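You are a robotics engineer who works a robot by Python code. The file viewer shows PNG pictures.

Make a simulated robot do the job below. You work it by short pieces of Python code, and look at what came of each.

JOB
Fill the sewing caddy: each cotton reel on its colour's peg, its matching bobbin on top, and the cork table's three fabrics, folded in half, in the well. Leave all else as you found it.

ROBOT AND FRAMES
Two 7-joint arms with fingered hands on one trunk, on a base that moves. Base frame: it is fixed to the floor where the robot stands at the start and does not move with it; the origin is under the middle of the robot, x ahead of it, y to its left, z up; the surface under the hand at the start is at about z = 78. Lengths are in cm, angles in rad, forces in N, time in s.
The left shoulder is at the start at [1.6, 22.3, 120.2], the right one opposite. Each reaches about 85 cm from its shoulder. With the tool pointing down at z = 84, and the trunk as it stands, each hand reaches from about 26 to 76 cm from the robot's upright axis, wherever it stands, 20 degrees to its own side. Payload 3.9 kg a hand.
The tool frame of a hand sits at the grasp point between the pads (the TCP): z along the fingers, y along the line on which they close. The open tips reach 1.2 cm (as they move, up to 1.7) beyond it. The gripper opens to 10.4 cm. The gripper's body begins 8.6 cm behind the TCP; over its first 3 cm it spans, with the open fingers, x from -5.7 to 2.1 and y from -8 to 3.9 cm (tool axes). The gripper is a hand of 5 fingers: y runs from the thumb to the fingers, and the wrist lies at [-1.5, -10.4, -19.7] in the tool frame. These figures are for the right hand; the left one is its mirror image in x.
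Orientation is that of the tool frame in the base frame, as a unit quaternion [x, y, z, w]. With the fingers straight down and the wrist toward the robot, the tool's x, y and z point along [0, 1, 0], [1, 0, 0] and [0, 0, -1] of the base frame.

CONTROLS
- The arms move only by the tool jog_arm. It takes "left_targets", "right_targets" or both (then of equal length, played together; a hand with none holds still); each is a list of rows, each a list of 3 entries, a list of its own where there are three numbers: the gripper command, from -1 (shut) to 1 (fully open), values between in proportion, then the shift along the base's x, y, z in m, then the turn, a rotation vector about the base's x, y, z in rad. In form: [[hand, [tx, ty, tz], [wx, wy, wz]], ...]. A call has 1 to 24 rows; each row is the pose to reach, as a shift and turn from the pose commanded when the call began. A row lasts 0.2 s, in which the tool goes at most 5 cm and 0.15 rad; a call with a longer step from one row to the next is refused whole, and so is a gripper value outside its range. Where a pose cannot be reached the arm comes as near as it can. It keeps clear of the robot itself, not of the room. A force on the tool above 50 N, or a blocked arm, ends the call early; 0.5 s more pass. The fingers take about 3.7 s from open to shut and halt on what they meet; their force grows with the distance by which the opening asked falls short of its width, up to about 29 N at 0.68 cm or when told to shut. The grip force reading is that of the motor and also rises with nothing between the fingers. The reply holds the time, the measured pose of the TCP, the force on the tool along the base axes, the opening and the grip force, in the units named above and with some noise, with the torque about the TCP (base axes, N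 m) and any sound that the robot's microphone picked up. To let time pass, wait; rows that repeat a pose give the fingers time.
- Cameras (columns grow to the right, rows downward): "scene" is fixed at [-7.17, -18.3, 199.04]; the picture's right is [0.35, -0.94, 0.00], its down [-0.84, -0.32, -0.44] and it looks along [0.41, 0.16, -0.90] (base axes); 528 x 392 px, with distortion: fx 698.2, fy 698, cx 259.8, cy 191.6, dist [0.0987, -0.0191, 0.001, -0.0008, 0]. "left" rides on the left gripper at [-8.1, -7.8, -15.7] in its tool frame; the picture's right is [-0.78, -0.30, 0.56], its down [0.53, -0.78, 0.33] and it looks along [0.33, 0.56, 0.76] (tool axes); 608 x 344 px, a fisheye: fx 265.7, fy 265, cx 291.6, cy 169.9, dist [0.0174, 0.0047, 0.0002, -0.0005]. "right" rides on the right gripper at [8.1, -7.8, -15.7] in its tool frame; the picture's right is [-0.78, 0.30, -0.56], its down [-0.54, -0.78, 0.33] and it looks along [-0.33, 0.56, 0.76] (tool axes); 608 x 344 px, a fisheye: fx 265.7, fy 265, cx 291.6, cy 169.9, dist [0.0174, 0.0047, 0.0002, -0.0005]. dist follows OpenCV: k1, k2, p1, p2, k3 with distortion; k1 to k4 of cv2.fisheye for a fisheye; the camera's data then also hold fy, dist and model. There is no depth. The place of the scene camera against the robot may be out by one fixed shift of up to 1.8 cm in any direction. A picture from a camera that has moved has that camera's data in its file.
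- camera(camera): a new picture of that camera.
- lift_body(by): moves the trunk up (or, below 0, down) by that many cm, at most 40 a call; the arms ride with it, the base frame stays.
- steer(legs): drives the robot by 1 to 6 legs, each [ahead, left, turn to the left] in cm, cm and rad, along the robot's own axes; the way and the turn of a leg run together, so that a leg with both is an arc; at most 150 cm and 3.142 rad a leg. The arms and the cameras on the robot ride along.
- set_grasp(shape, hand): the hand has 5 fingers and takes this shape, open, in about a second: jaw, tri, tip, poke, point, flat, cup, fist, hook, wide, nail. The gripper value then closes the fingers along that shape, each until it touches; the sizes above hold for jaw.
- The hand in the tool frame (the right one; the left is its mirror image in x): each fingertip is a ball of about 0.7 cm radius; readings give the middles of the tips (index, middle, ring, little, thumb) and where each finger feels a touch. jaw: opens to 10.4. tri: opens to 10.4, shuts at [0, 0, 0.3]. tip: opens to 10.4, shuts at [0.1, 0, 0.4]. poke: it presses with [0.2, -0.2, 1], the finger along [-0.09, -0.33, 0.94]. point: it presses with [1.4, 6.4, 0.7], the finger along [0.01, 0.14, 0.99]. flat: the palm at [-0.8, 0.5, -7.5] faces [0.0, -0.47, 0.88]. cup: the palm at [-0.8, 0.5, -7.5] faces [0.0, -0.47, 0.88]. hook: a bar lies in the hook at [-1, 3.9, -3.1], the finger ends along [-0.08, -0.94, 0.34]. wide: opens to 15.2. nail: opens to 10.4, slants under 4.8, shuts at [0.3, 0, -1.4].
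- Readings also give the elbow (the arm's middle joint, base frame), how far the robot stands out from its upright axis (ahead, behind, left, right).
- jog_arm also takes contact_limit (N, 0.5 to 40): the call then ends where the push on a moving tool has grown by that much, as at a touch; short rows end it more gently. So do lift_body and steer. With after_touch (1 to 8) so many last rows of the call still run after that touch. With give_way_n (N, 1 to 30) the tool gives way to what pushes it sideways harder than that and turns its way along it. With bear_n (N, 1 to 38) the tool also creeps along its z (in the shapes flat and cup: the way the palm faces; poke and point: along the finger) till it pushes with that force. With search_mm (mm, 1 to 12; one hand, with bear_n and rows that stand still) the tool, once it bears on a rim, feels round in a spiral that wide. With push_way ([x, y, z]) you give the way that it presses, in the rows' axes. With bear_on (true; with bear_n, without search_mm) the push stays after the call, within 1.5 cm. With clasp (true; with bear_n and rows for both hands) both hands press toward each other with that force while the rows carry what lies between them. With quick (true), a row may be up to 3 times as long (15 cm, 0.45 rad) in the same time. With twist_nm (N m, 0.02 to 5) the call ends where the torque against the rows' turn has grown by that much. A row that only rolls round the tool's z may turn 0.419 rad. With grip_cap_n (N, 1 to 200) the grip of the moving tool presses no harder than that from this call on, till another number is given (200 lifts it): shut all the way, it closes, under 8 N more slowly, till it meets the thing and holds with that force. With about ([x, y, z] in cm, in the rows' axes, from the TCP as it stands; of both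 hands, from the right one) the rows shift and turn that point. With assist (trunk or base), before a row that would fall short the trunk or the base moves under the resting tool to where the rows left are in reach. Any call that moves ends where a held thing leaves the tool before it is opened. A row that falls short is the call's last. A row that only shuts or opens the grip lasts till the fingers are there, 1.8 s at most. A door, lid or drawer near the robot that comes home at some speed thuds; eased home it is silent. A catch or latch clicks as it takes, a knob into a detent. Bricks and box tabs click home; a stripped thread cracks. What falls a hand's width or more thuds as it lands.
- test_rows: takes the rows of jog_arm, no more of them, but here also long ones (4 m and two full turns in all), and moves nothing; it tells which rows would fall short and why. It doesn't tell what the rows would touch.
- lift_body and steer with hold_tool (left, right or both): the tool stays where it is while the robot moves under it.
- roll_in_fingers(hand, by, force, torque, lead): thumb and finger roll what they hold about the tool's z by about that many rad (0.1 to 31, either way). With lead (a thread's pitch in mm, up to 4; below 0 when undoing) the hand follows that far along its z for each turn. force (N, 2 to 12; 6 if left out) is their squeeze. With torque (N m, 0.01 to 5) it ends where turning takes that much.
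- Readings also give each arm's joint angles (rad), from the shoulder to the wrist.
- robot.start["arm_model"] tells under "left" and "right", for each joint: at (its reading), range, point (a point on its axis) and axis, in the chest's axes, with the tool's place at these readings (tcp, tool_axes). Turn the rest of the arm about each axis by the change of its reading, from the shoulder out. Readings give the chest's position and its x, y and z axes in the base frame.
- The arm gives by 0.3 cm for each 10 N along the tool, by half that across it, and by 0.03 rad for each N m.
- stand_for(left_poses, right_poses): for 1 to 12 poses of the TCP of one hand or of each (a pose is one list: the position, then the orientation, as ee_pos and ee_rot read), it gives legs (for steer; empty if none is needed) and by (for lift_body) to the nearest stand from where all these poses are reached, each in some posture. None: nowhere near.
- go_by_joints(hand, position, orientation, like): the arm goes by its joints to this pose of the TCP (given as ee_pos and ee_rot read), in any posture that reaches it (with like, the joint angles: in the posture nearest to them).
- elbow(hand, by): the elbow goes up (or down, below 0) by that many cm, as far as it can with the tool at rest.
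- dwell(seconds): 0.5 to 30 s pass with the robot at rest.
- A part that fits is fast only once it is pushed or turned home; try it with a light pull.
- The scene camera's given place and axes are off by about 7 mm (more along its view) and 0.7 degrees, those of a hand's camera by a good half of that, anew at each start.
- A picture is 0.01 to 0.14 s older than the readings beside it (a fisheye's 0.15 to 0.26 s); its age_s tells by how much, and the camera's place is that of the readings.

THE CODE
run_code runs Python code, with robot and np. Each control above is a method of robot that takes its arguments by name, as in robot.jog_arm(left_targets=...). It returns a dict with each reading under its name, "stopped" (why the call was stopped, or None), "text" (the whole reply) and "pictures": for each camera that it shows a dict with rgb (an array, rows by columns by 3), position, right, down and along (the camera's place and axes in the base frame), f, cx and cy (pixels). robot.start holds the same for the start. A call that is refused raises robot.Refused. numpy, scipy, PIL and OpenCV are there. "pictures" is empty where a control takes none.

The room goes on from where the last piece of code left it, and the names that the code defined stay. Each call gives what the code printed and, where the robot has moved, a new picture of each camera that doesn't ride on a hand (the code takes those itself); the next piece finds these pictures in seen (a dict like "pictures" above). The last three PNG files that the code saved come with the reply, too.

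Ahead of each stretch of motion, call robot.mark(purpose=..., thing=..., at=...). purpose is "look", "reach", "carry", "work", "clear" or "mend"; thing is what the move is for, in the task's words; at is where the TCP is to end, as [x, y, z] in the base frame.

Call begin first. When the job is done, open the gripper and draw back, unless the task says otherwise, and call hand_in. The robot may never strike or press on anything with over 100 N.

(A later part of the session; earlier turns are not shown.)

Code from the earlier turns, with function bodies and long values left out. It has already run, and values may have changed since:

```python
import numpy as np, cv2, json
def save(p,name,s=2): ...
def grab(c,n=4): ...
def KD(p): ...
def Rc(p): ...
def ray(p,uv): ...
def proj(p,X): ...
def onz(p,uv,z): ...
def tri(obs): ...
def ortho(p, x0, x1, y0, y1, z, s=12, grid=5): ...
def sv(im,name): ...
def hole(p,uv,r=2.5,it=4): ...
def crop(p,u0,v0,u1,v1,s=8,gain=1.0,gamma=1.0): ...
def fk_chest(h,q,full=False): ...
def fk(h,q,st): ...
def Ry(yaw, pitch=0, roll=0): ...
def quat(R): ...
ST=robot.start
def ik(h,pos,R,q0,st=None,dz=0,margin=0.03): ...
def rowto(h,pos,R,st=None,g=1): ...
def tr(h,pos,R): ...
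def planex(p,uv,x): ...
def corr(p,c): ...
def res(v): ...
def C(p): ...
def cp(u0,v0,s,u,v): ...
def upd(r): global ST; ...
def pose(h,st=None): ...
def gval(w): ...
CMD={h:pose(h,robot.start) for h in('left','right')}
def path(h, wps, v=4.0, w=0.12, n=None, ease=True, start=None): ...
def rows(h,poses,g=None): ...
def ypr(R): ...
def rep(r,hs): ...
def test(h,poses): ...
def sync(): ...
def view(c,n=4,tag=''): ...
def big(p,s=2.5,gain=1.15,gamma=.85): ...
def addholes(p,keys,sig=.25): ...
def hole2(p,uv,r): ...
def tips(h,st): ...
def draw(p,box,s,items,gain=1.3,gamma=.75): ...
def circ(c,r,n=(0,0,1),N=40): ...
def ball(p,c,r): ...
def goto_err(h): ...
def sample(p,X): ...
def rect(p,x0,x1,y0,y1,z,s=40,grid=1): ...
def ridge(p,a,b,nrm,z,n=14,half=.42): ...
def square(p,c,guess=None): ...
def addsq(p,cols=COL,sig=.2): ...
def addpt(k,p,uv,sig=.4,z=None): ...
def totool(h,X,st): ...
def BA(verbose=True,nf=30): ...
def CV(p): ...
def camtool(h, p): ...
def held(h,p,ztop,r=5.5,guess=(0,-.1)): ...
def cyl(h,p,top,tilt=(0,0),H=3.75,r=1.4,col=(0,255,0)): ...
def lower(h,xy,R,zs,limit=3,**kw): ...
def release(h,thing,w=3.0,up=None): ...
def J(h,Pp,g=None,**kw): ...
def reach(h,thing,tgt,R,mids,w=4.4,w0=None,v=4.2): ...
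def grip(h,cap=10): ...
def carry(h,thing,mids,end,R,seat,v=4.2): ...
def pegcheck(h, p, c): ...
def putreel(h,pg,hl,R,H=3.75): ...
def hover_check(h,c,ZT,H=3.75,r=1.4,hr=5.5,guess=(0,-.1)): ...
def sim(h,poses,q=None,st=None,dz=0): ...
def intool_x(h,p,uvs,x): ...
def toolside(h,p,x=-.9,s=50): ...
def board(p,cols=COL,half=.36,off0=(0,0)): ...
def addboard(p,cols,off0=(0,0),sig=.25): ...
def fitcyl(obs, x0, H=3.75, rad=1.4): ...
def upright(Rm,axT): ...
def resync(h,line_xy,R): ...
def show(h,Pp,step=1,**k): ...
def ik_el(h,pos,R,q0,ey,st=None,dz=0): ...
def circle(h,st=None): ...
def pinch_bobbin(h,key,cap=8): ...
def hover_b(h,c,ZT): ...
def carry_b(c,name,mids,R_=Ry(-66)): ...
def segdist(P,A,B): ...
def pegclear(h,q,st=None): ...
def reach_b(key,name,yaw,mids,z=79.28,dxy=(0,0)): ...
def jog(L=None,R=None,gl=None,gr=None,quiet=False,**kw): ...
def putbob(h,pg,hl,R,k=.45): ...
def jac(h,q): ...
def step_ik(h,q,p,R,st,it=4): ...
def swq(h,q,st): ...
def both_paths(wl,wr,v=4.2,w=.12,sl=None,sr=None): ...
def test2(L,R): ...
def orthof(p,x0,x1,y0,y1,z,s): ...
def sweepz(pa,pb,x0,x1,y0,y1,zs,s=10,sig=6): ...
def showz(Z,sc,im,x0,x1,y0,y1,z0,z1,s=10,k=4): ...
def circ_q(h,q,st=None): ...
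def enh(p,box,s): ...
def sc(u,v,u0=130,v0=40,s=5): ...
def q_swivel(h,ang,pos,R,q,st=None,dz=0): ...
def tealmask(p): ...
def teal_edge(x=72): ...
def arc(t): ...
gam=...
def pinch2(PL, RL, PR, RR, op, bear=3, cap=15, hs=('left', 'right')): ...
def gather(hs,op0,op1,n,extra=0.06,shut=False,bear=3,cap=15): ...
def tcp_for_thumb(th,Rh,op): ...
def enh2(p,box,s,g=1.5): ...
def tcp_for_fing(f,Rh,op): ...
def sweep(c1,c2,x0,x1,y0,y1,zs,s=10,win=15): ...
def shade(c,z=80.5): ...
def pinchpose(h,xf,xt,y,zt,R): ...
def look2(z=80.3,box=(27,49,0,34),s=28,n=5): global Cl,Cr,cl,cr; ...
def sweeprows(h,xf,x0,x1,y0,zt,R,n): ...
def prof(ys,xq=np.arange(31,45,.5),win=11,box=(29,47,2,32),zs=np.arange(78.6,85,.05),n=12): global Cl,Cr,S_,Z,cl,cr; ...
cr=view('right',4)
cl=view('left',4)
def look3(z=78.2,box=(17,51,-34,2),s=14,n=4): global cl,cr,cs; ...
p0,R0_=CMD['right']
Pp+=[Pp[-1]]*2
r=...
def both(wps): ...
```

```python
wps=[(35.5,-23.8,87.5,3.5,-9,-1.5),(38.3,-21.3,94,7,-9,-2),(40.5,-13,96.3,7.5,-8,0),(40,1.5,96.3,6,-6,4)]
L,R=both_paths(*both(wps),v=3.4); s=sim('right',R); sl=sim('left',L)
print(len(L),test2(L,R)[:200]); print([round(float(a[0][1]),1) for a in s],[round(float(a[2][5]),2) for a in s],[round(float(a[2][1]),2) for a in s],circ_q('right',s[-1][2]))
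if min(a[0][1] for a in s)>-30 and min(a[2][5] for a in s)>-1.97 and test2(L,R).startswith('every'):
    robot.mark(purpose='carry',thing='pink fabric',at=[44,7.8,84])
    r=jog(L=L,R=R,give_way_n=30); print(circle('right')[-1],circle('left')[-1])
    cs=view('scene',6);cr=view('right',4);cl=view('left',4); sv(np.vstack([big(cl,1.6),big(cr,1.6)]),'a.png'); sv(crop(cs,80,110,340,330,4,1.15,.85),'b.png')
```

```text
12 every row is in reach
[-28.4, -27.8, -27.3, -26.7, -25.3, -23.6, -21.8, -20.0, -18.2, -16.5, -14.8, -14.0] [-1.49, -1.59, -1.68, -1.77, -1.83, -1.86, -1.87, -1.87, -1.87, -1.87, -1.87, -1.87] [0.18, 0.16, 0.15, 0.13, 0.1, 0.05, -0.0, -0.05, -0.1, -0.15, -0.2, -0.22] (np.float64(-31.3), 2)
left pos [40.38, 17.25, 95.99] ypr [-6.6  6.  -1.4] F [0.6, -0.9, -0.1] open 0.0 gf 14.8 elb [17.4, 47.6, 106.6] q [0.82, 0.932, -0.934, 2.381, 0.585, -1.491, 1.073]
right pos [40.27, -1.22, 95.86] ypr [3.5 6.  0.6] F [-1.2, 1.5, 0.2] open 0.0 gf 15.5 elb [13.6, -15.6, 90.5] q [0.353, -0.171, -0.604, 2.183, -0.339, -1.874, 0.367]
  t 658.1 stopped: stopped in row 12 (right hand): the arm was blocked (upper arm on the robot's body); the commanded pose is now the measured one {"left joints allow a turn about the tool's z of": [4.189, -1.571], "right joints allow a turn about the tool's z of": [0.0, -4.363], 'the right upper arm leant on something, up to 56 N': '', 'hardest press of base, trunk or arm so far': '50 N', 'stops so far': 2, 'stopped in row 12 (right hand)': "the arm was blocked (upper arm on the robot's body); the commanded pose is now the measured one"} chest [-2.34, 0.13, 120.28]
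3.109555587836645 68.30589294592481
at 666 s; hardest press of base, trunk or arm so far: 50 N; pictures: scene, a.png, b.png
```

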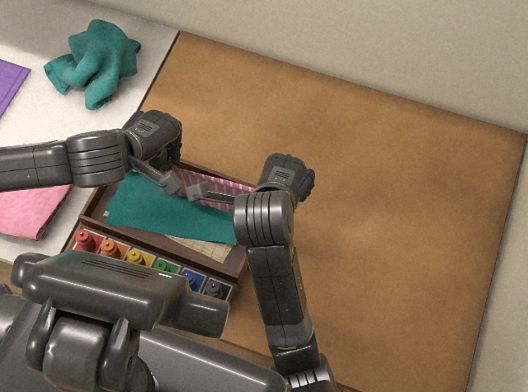

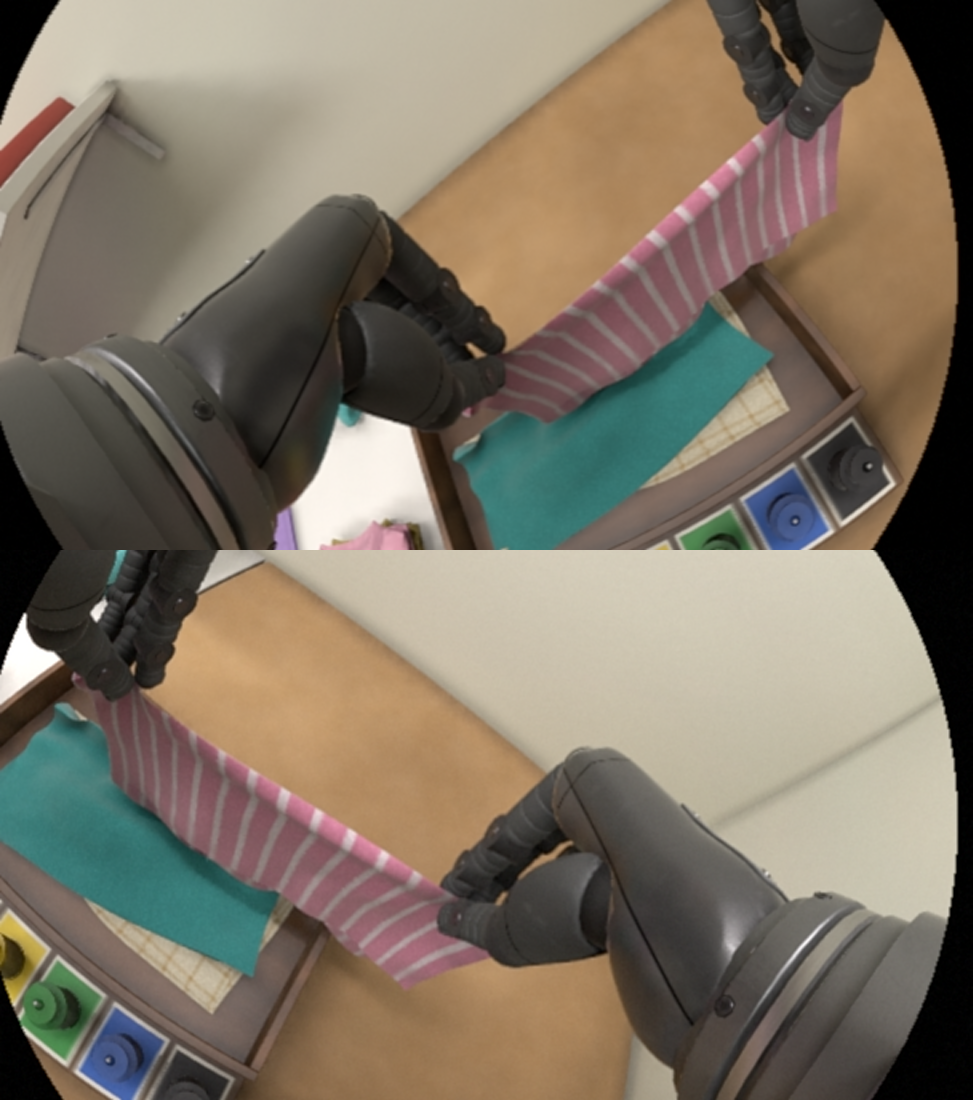

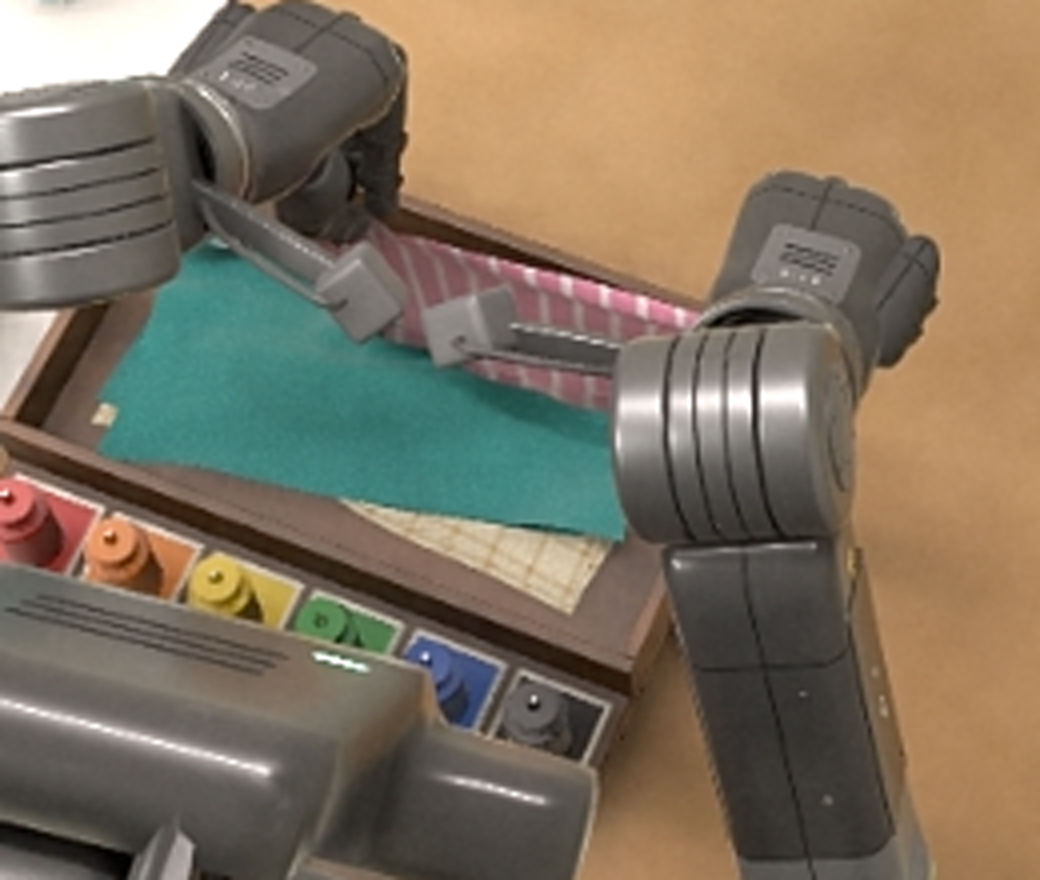

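```python
CMD['left']=pose('left');CMD['right']=pose('right')
robot.mark(purpose='mend',thing='pink fabric',at=CMD['right'][0].round(1).tolist())
r=upd(robot.elbow(hand='right',by=3.5)); rep(r,['right']); print(circle('right')[-1],circ_q('right',np.array(ST['right_joint angles'])))
wl=[((39,23.5,96.2),Ry(-6,3,-2)),((35,26.1,95.6),Ry(-5,-4,-2.5))]; wr=[((39,5.2,96.2),Ry(5,4,1.2)),((35,7.8,95.6),Ry(7,0,2))]
L,R=both_paths(wl,wr,v=3.0); s=sim('right',R)
print(len(L),test2(L,R)[:200]); print([round(float(a[0][1]),1) for a in s],[circ_q('right',a[2]) for a in s])
```

```text
right pos [40.21, -1.11, 95.85] ypr [3.5 6.  0.6] F [-1.3, 1.2, -0.4] open 0.0 gf 14.8 elb [20.9, -24.7, 93.8] q [0.609, 0.119, -0.841, 2.183, -0.009, -1.95, 0.805]
  t 667.9 stopped: None {'the right upper arm leant on something, up to 34 N': '', 'hardest press of base, trunk or arm so far': '50 N', 'stops so far': 2} chest [-2.29, 0.11, 120.27]
29.158410538868637 (np.float64(-33.6), 29)
5 every row is in reach
[-23.4, -21.5, -19.7, -21.4, -21.7] [(np.float64(-32.2), 29), (np.float64(-29.4), 30), (np.float64(-26.8), 31), (np.float64(-25.2), 43), (np.float64(-24.6), 47)]
at 669 s; hardest press of base, trunk or arm so far: 50 N; pictures: scene
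```

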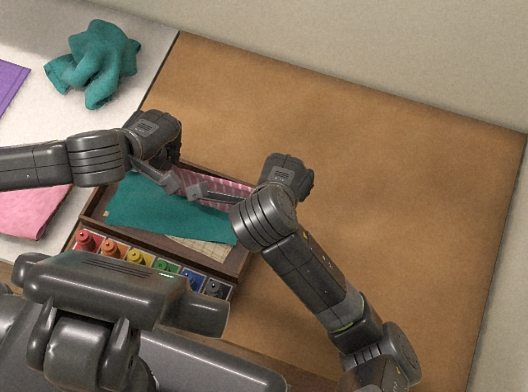

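```python
robot.mark(purpose='carry',thing='pink fabric',at=[44,7.8,84])
r=jog(L=L,R=R); print(circle('right')[-1],circle('left')[-1])
cs=view('scene',6);cr=view('right',6);cl=view('left',6); sv(np.vstack([big(cl,1.8),big(cr,1.8)]),'a.png'); sv(crop(cs,60,120,300,320,4.5,1.15,.85),'b.png')
```

```text
left pos [35.0, 26.25, 95.57] ypr [-4.8 -4.  -2.3] F [0.1, -0.6, 0.3] open 0.0 gf 15.1 elb [8.6, 53.8, 114.1] q [0.721, 1.328, -0.812, 2.429, 0.923, -1.285, 0.998]
right pos [34.89, 7.86, 95.59] ypr [ 6.9 -0.1  2.2] F [-1.1, 0.5, 0.3] open 0.0 gf 15.1 elb [27.3, -21.8, 99.8] q [0.895, 0.04, -1.185, 2.077, 0.302, -2.012, 1.26]
  t 671.0 stopped: None {"left joints allow a turn about the tool's z of": [4.014, -1.745], "right joints allow a turn about the tool's z of": [0.0, -4.363], 'hardest press of base, trunk or arm so far': '50 N', 'stops so far': 2} chest [-2.34, 0.23, 120.32]
46.72140279792975 82.64706082839558
at 681 s; hardest press of base, trunk or arm so far: 50 N; pictures: scene, a.png, b.png
```

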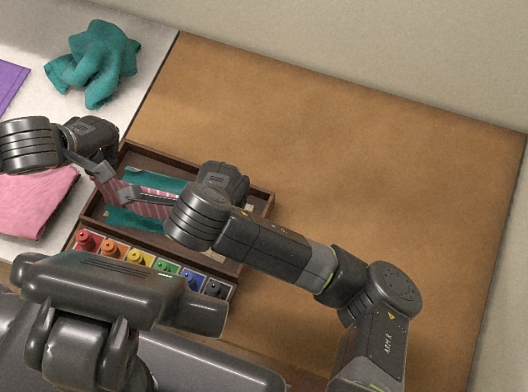

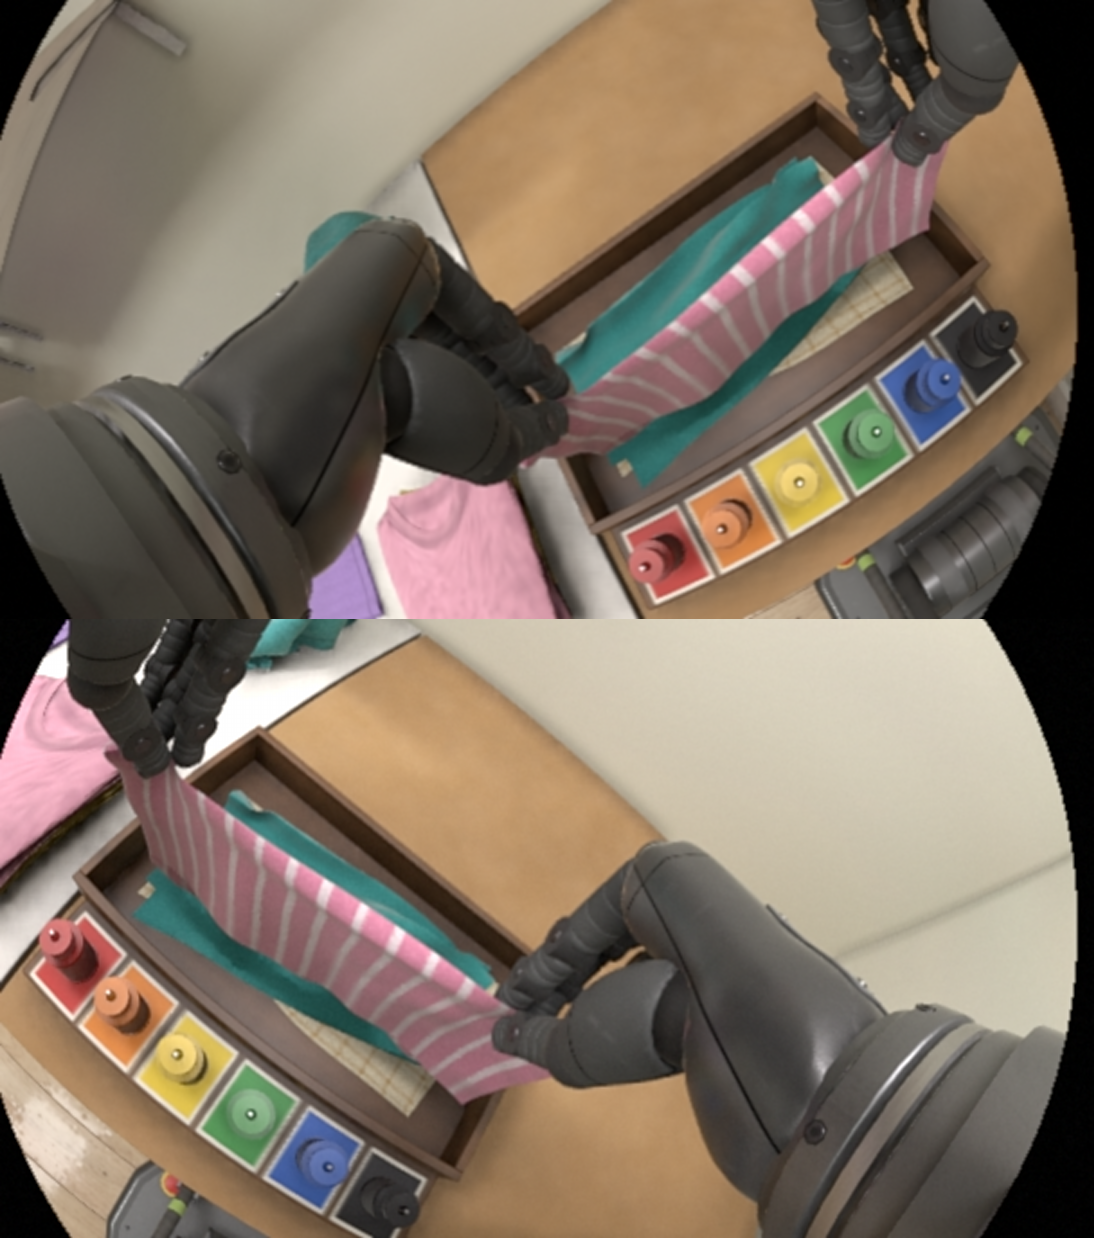

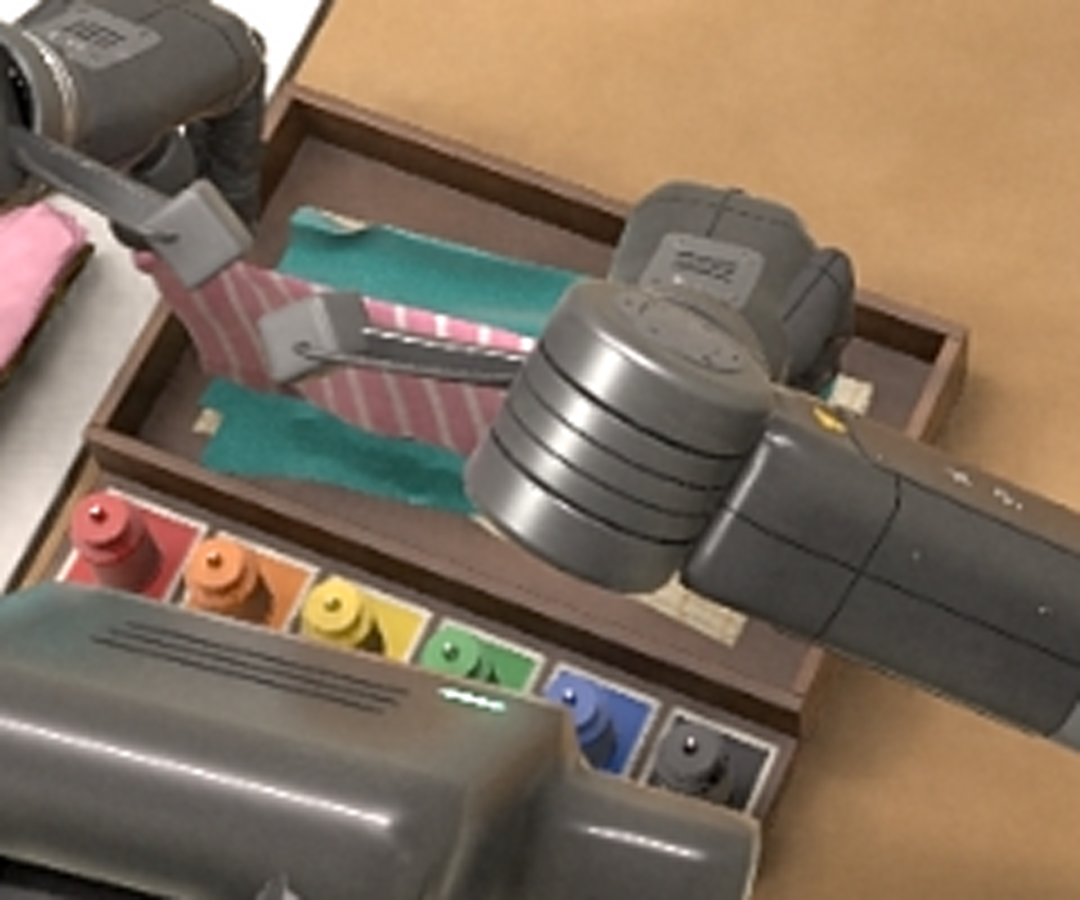

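```python
Cl,Cr,Cs=C(cl),C(cr),C(cs)
f=lambda u,v:((u+.5)/1.8-.5,(v+.5)/1.8-.5)
print('near right',tri([(Cl,f(927,229)),(Cr,f(461,483))]))
print('near left',tri([(Cs,cp(60,120,4.5,205,372)),(Cr,f(152,246))]))
sv(enh2(cl,(270,180,400,280),8,1.2),'a.png'); sv(enh2(cr,(40,50,170,190),7,1.2),'b.png'); 
def vplane(c,x,y0,y1,z0,z1,s=25):
    ys=y1-(np.arange(int((y1-y0)*s))+.5)/s; zs=z1-(np.arange(int((z1-z0)*s))+.5)/s; Y,Zz=np.meshgrid(ys,zs)
    uv=proj(c,np.c_[np.full(Y.size,x),Y.ravel(),Zz.ravel()]).astype(np.float32)
    im=cv2.remap(c['rgb'],uv[:,0].reshape(Y.shape),uv[:,1].reshape(Y.shape),cv2.INTER_CUBIC)
    for z in range(int(z0)+1,int(z1),2): cv2.line(im,(0,int((z1-z)*s)),(im.shape[1],int((z1-z)*s)),(255,255,0),1); cv2.putText(im,str(z),(2,int((z1-z)*s)-2),0,.45,(0,255,255),1)
    for y in range(int(y0),int(y1),5): cv2.putText(im,str(y),(int((y1-y)*s),12),0,.45,(0,255,255),1)
    return gam(im)
sv(np.vstack([vplane(c,34.0,0,34,80,98,22) for c in (Cl,Cr,Cs)]),'c.png')
```

```text
near right (array([32.61736116,  4.81486619, 85.74079322]), [array([-0.1, -0.5]), array([-0.4,  0.3])])
near left (array([34.15898805, 29.40584929, 81.51345024]), [array([0.4, 1. ]), array([-0.1, -1.6])])
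at 681 s; hardest press of base, trunk or arm so far: 50 N; pictures: a.png, b.png, c.png
```

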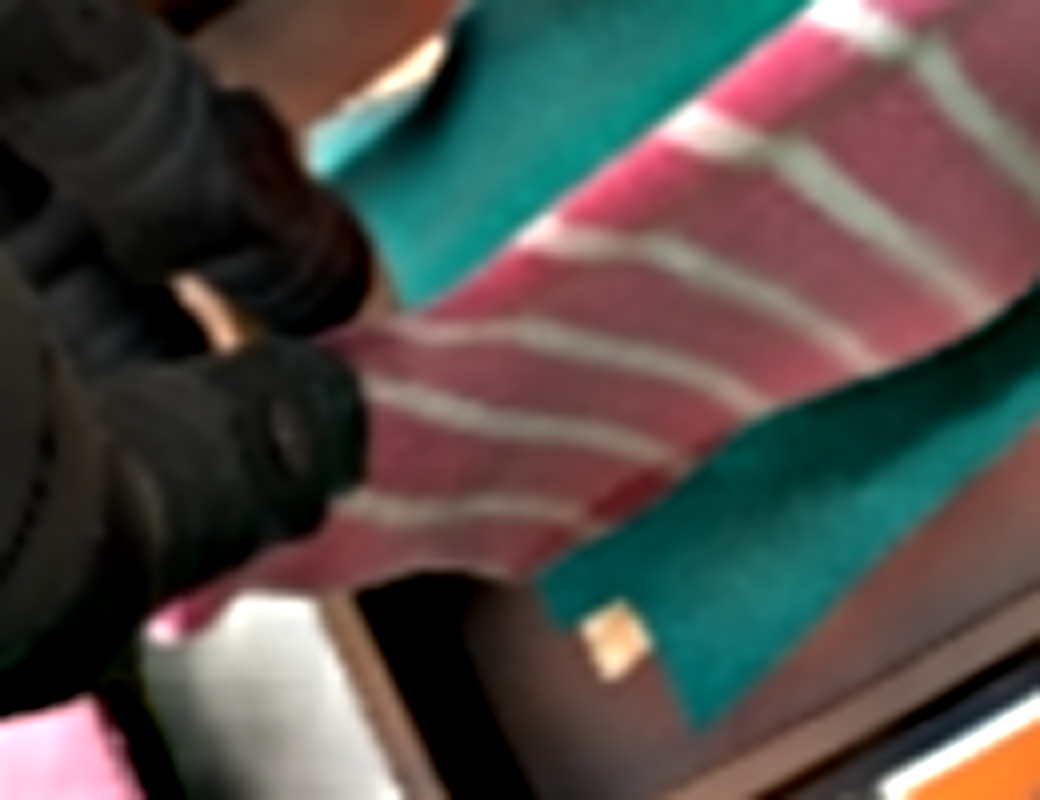

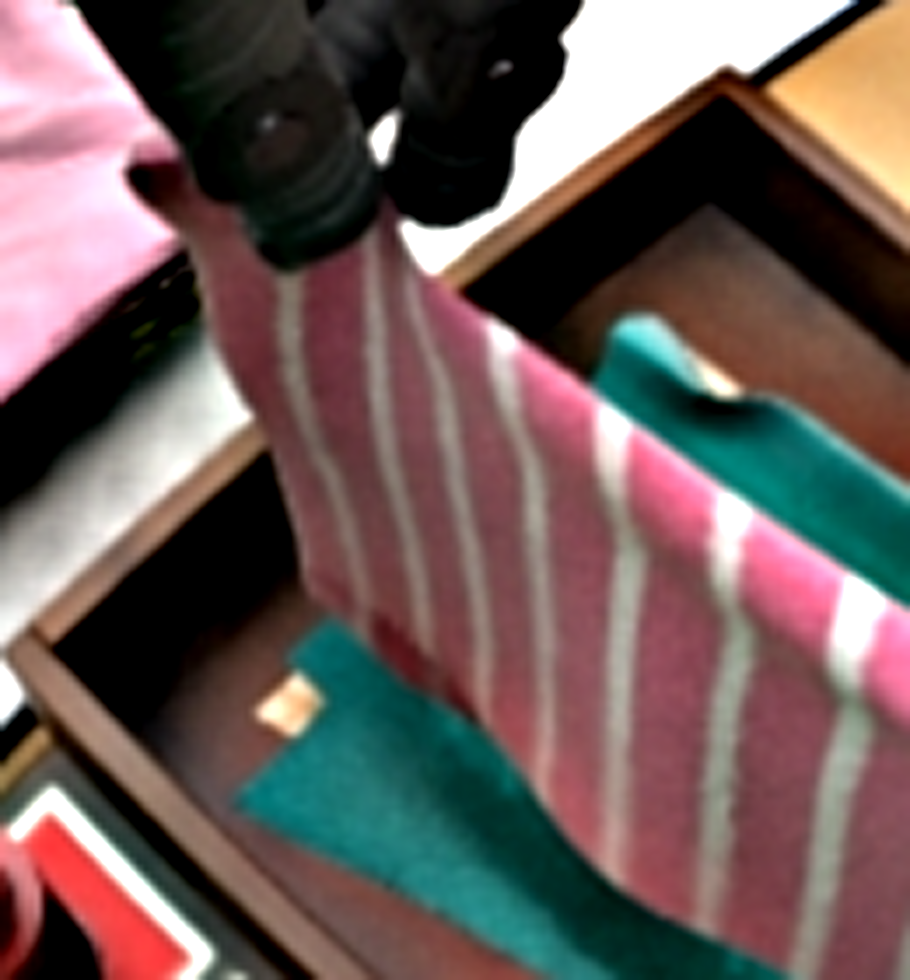

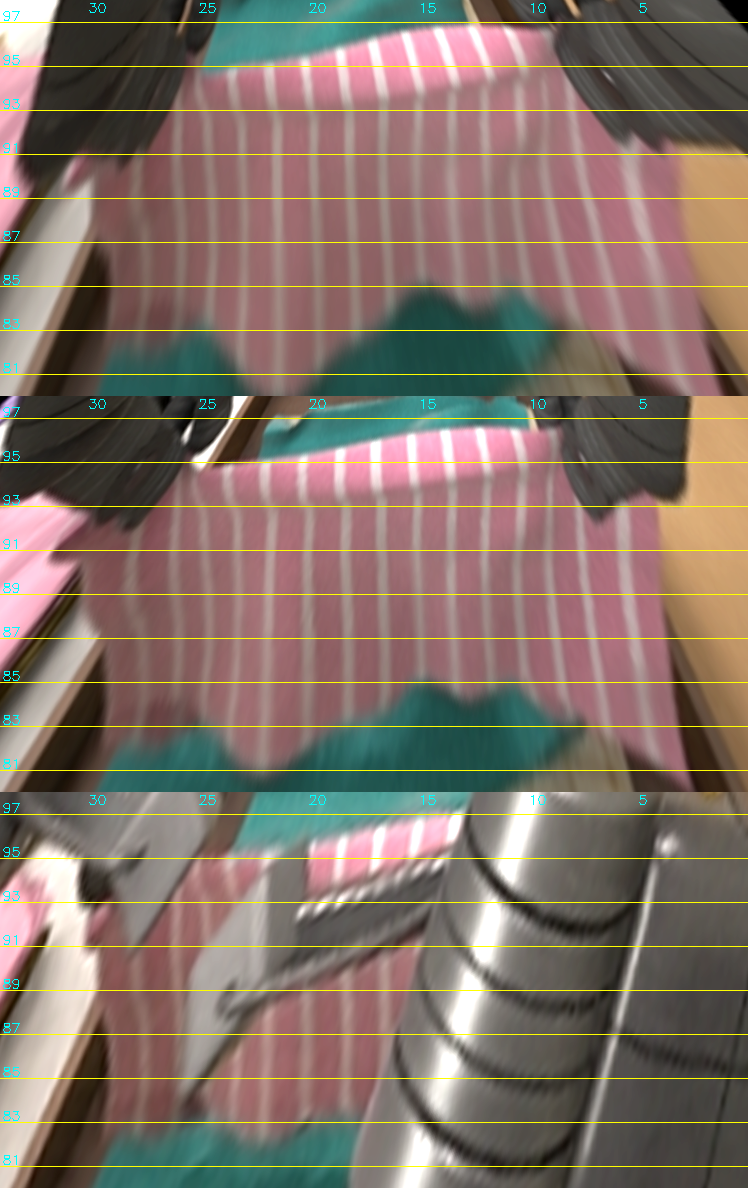

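```python
RLa,RRa=Ry(-5,-5,-2.5),Ry(7,1,2)
L1,R1=both_paths([((33.3,26.2,95.2),RLa),((32.6,26.2,94.3),RLa)],[((33.4,7.85,94.0),RRa),((32.8,7.85,92.6),RRa)],v=1.0)
L2,R2=both_paths([((32.8,26.2,93.3),RLa),((34.1,26.2,92.3),Ry(-5,-4,-2.5)),((36.3,26.2,90.4),Ry(-5,-2,-2.5))],[((33.0,7.85,91.4),RRa),((34.3,7.85,90.5),Ry(7,1.5,2)),((36.1,7.85,88.9),Ry(7,2.5,2))],v=1.1,sl=L1[-1],sr=R1[-1])
L,R=L1+L2,R1+R2; print(len(L1),len(L2),test2(L,R)[:300])
if test2(L,R).startswith('every'):
    robot.mark(purpose='carry',thing='pink fabric',at=[44,26.2,84])
    r=jog(L=L,R=R); print(circle('right')[-1],circle('left')[-1])
    cs=view('scene',3);cr=view('right',4);cl=view('left',4); sv(np.vstack([big(cl,1.8),big(cr,1.8)]),'a.png'); sv(crop(cs,60,120,300,320,4.5,1.15,.85),'b.png')
```

```text
5 7 every row is in reach
left pos [36.32, 26.3, 90.36] ypr [-4.9 -2.1 -2.3] F [0.3, -0.4, 0.2] open 0.0 gf 15.6 elb [8.5, 53.3, 112.0] q [0.606, 1.288, -0.885, 2.358, 0.719, -1.157, 1.023]
right pos [35.97, 7.98, 88.93] ypr [6.9 2.2 2.2] F [-1.5, 0.6, 0.3] open 0.0 gf 14.7 elb [28.3, -25.1, 101.2] q [0.967, 0.147, -1.436, 2.005, 0.304, -1.773, 1.457]
  t 688.2 stopped: None {"left joints allow a turn about the tool's z of": [4.014, -1.745], "right joints allow a turn about the tool's z of": [0.349, -4.363], 'hardest press of base, trunk or arm so far': '50 N', 'stops so far': 2} chest [-2.32, 0.21, 120.2]
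59.376483097726585 84.81348577493317
at 694 s; hardest press of base, trunk or arm so far: 50 N; pictures: scene, a.png, b.png
```

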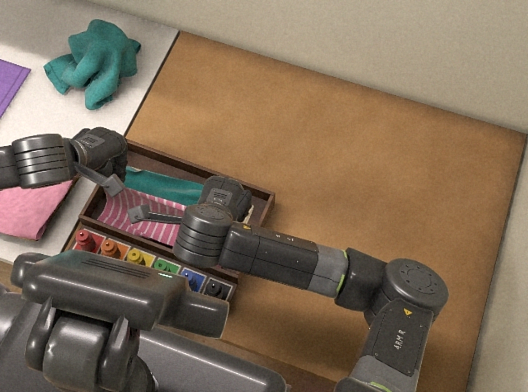

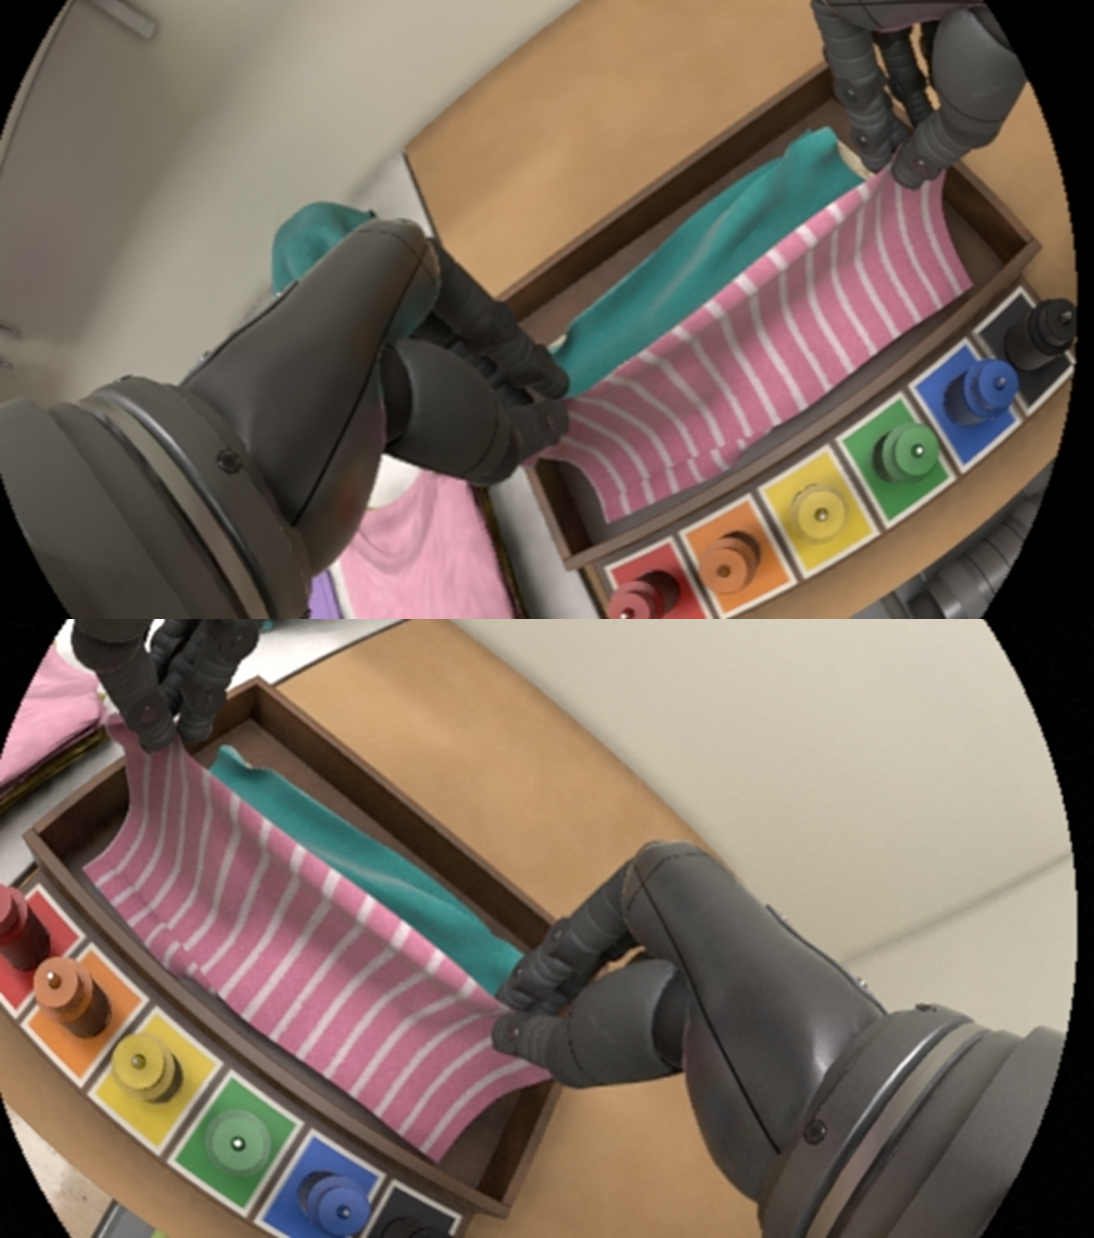

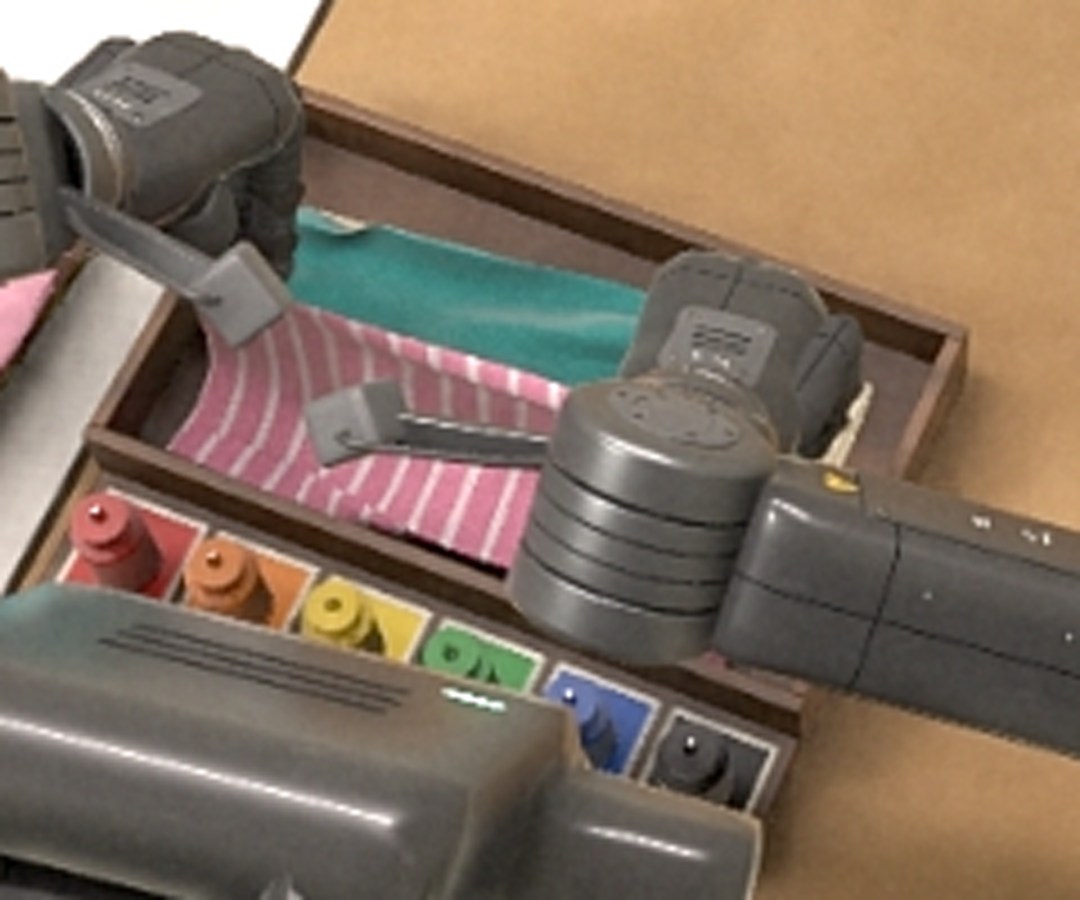

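```python
cs=view('scene',12);cr=view('right',8);cl=view('left',8); Cl,Cr,Cs=C(cl),C(cr),C(cs)
sv(enh2(cs,(90,205,190,260),11,1.2),'a.png'); sv(enh2(cl,(330,150,560,300),5,1.1),'b.png'); sv(enh2(cr,(30,120,270,320),4.5,1.1),'c.png')
print('top right',tri([(Cl,f(970,286)),(Cr,f(441,1161-619))])); print('bottom left',tri([(Cl,f(607,521)),(Cr,f(83,868-619))]))
```

```text
top right (array([30.26380855,  4.84840638, 79.80490204]), [array([-0.1, -1.1]), array([-1. ,  0.5])])
bottom left (array([31.34857608, 29.96738801, 79.70089671]), [array([0.1, 0.4]), array([ 0.4, -0.2])])
at 713 s; hardest press of base, trunk or arm so far: 50 N; pictures: a.png, b.png, c.png
```

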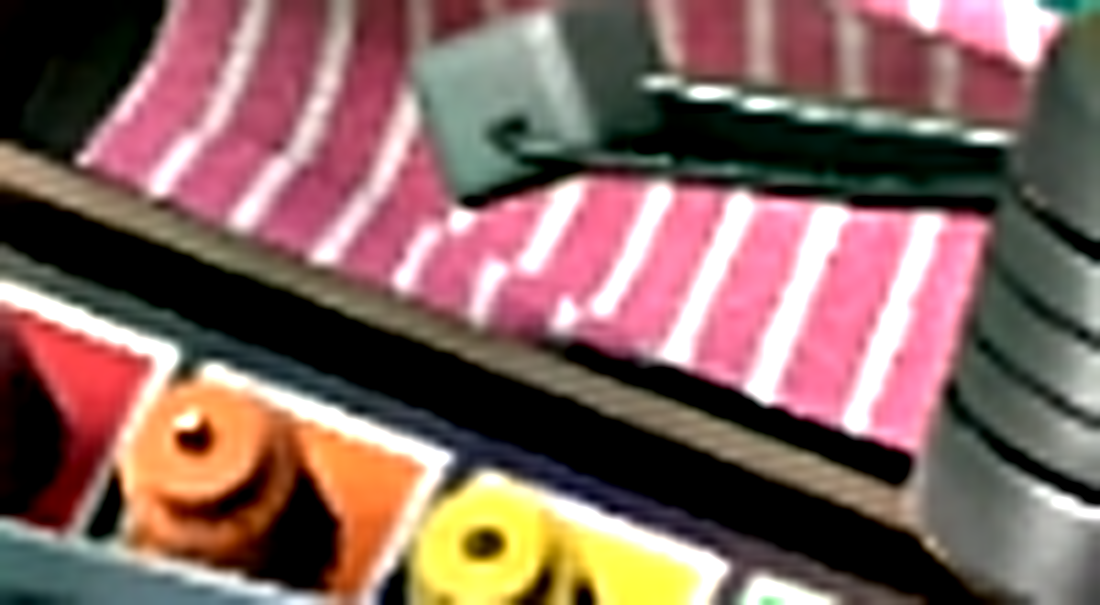

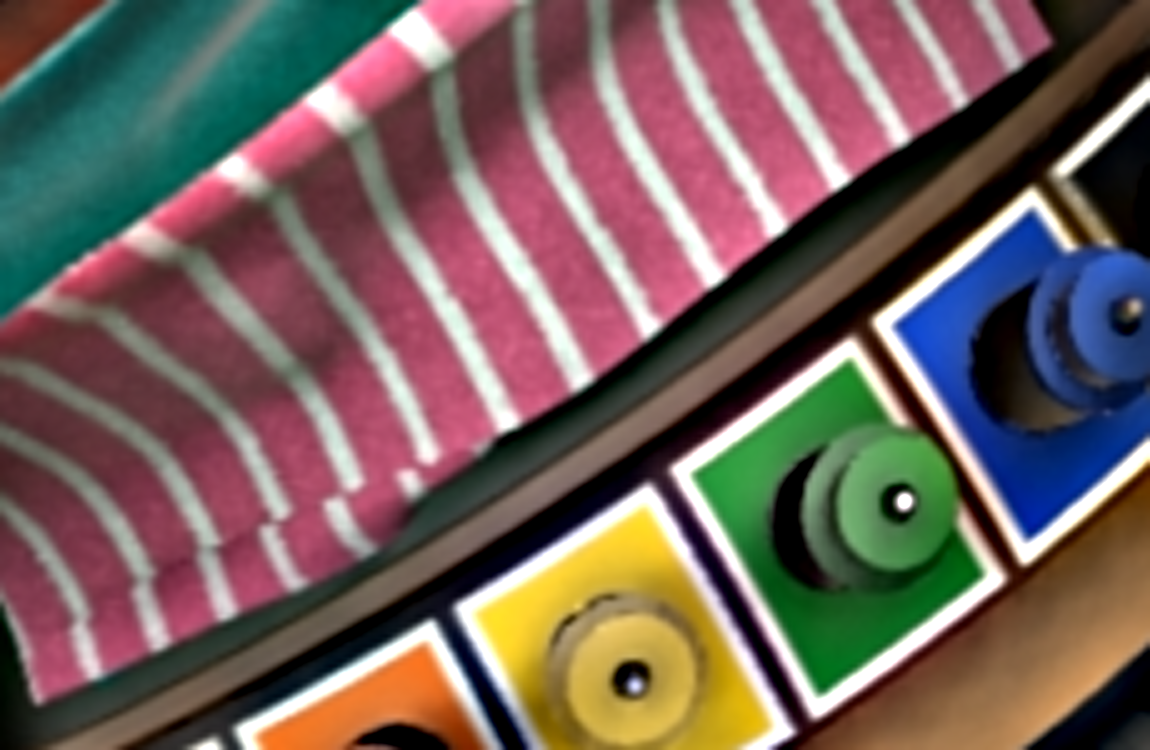

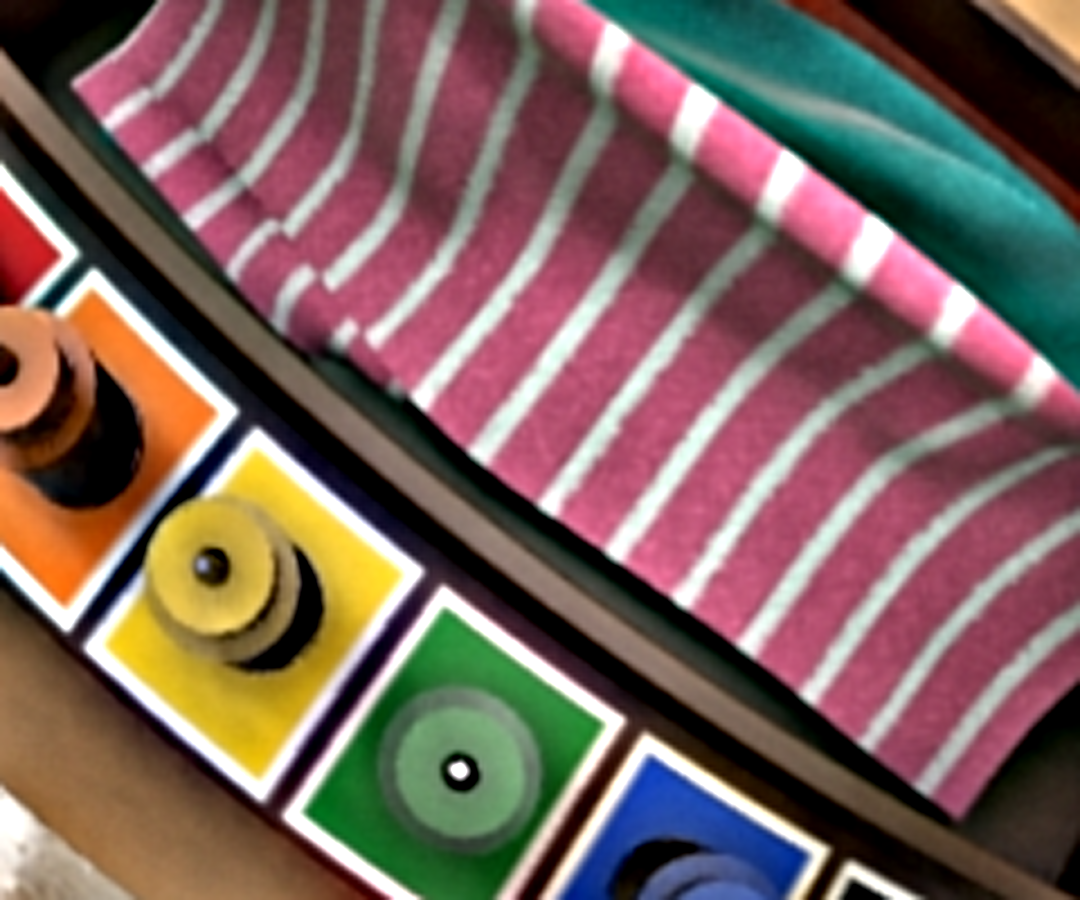

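```python
L,R=both_paths([((38.3,26.2,90.5),Ry(-5,0,-2.5))],[((38.4,7.85,90.3),Ry(7,3.5,2))],v=.8)
print(len(L),test2(L,R)[:200])
robot.mark(purpose='carry',thing='pink fabric',at=[44,26.2,84])
r=jog(L=L,R=R)
def lookh(n=3):
    global cs,cl,cr,Cl,Cr,Cs
    cs=view('scene',n);cr=view('right',n);cl=view('left',n); Cl,Cr,Cs=C(cl),C(cr),C(cs)
    sv(enh2(cs,(85,180,245,275),7,1.1),'a.png'); sv(enh2(cl,(290,80,580,320),4,1.1),'b.png'); sv(enh2(cr,(10,50,310,335),3.6,1.1),'c.png')
lookh()
```

```text
5 every row is in reach
left pos [38.33, 26.3, 90.47] ypr [-4.9  0.4 -2.4] F [0.6, -0.4, -0.1] open 0.0 gf 15.0 elb [9.1, 53.0, 111.3] q [0.611, 1.26, -0.878, 2.316, 0.688, -1.133, 1.009]
right pos [38.31, 7.96, 90.36] ypr [6.9 3.2 2.4] F [-1.0, 0.5, -0.1] open 0.0 gf 15.5 elb [28.9, -25.3, 102.2] q [0.998, 0.152, -1.395, 1.97, 0.326, -1.747, 1.417]
  t 718.1 stopped: None {"left joints allow a turn about the tool's z of": [3.84, -1.92], "right joints allow a turn about the tool's z of": [1.396, -4.189], 'hardest press of base, trunk or arm so far': '50 N', 'stops so far': 2} chest [-2.32, 0.21, 120.2]
at 724 s; hardest press of base, trunk or arm so far: 50 N; pictures: scene, a.png, b.png, c.png
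```

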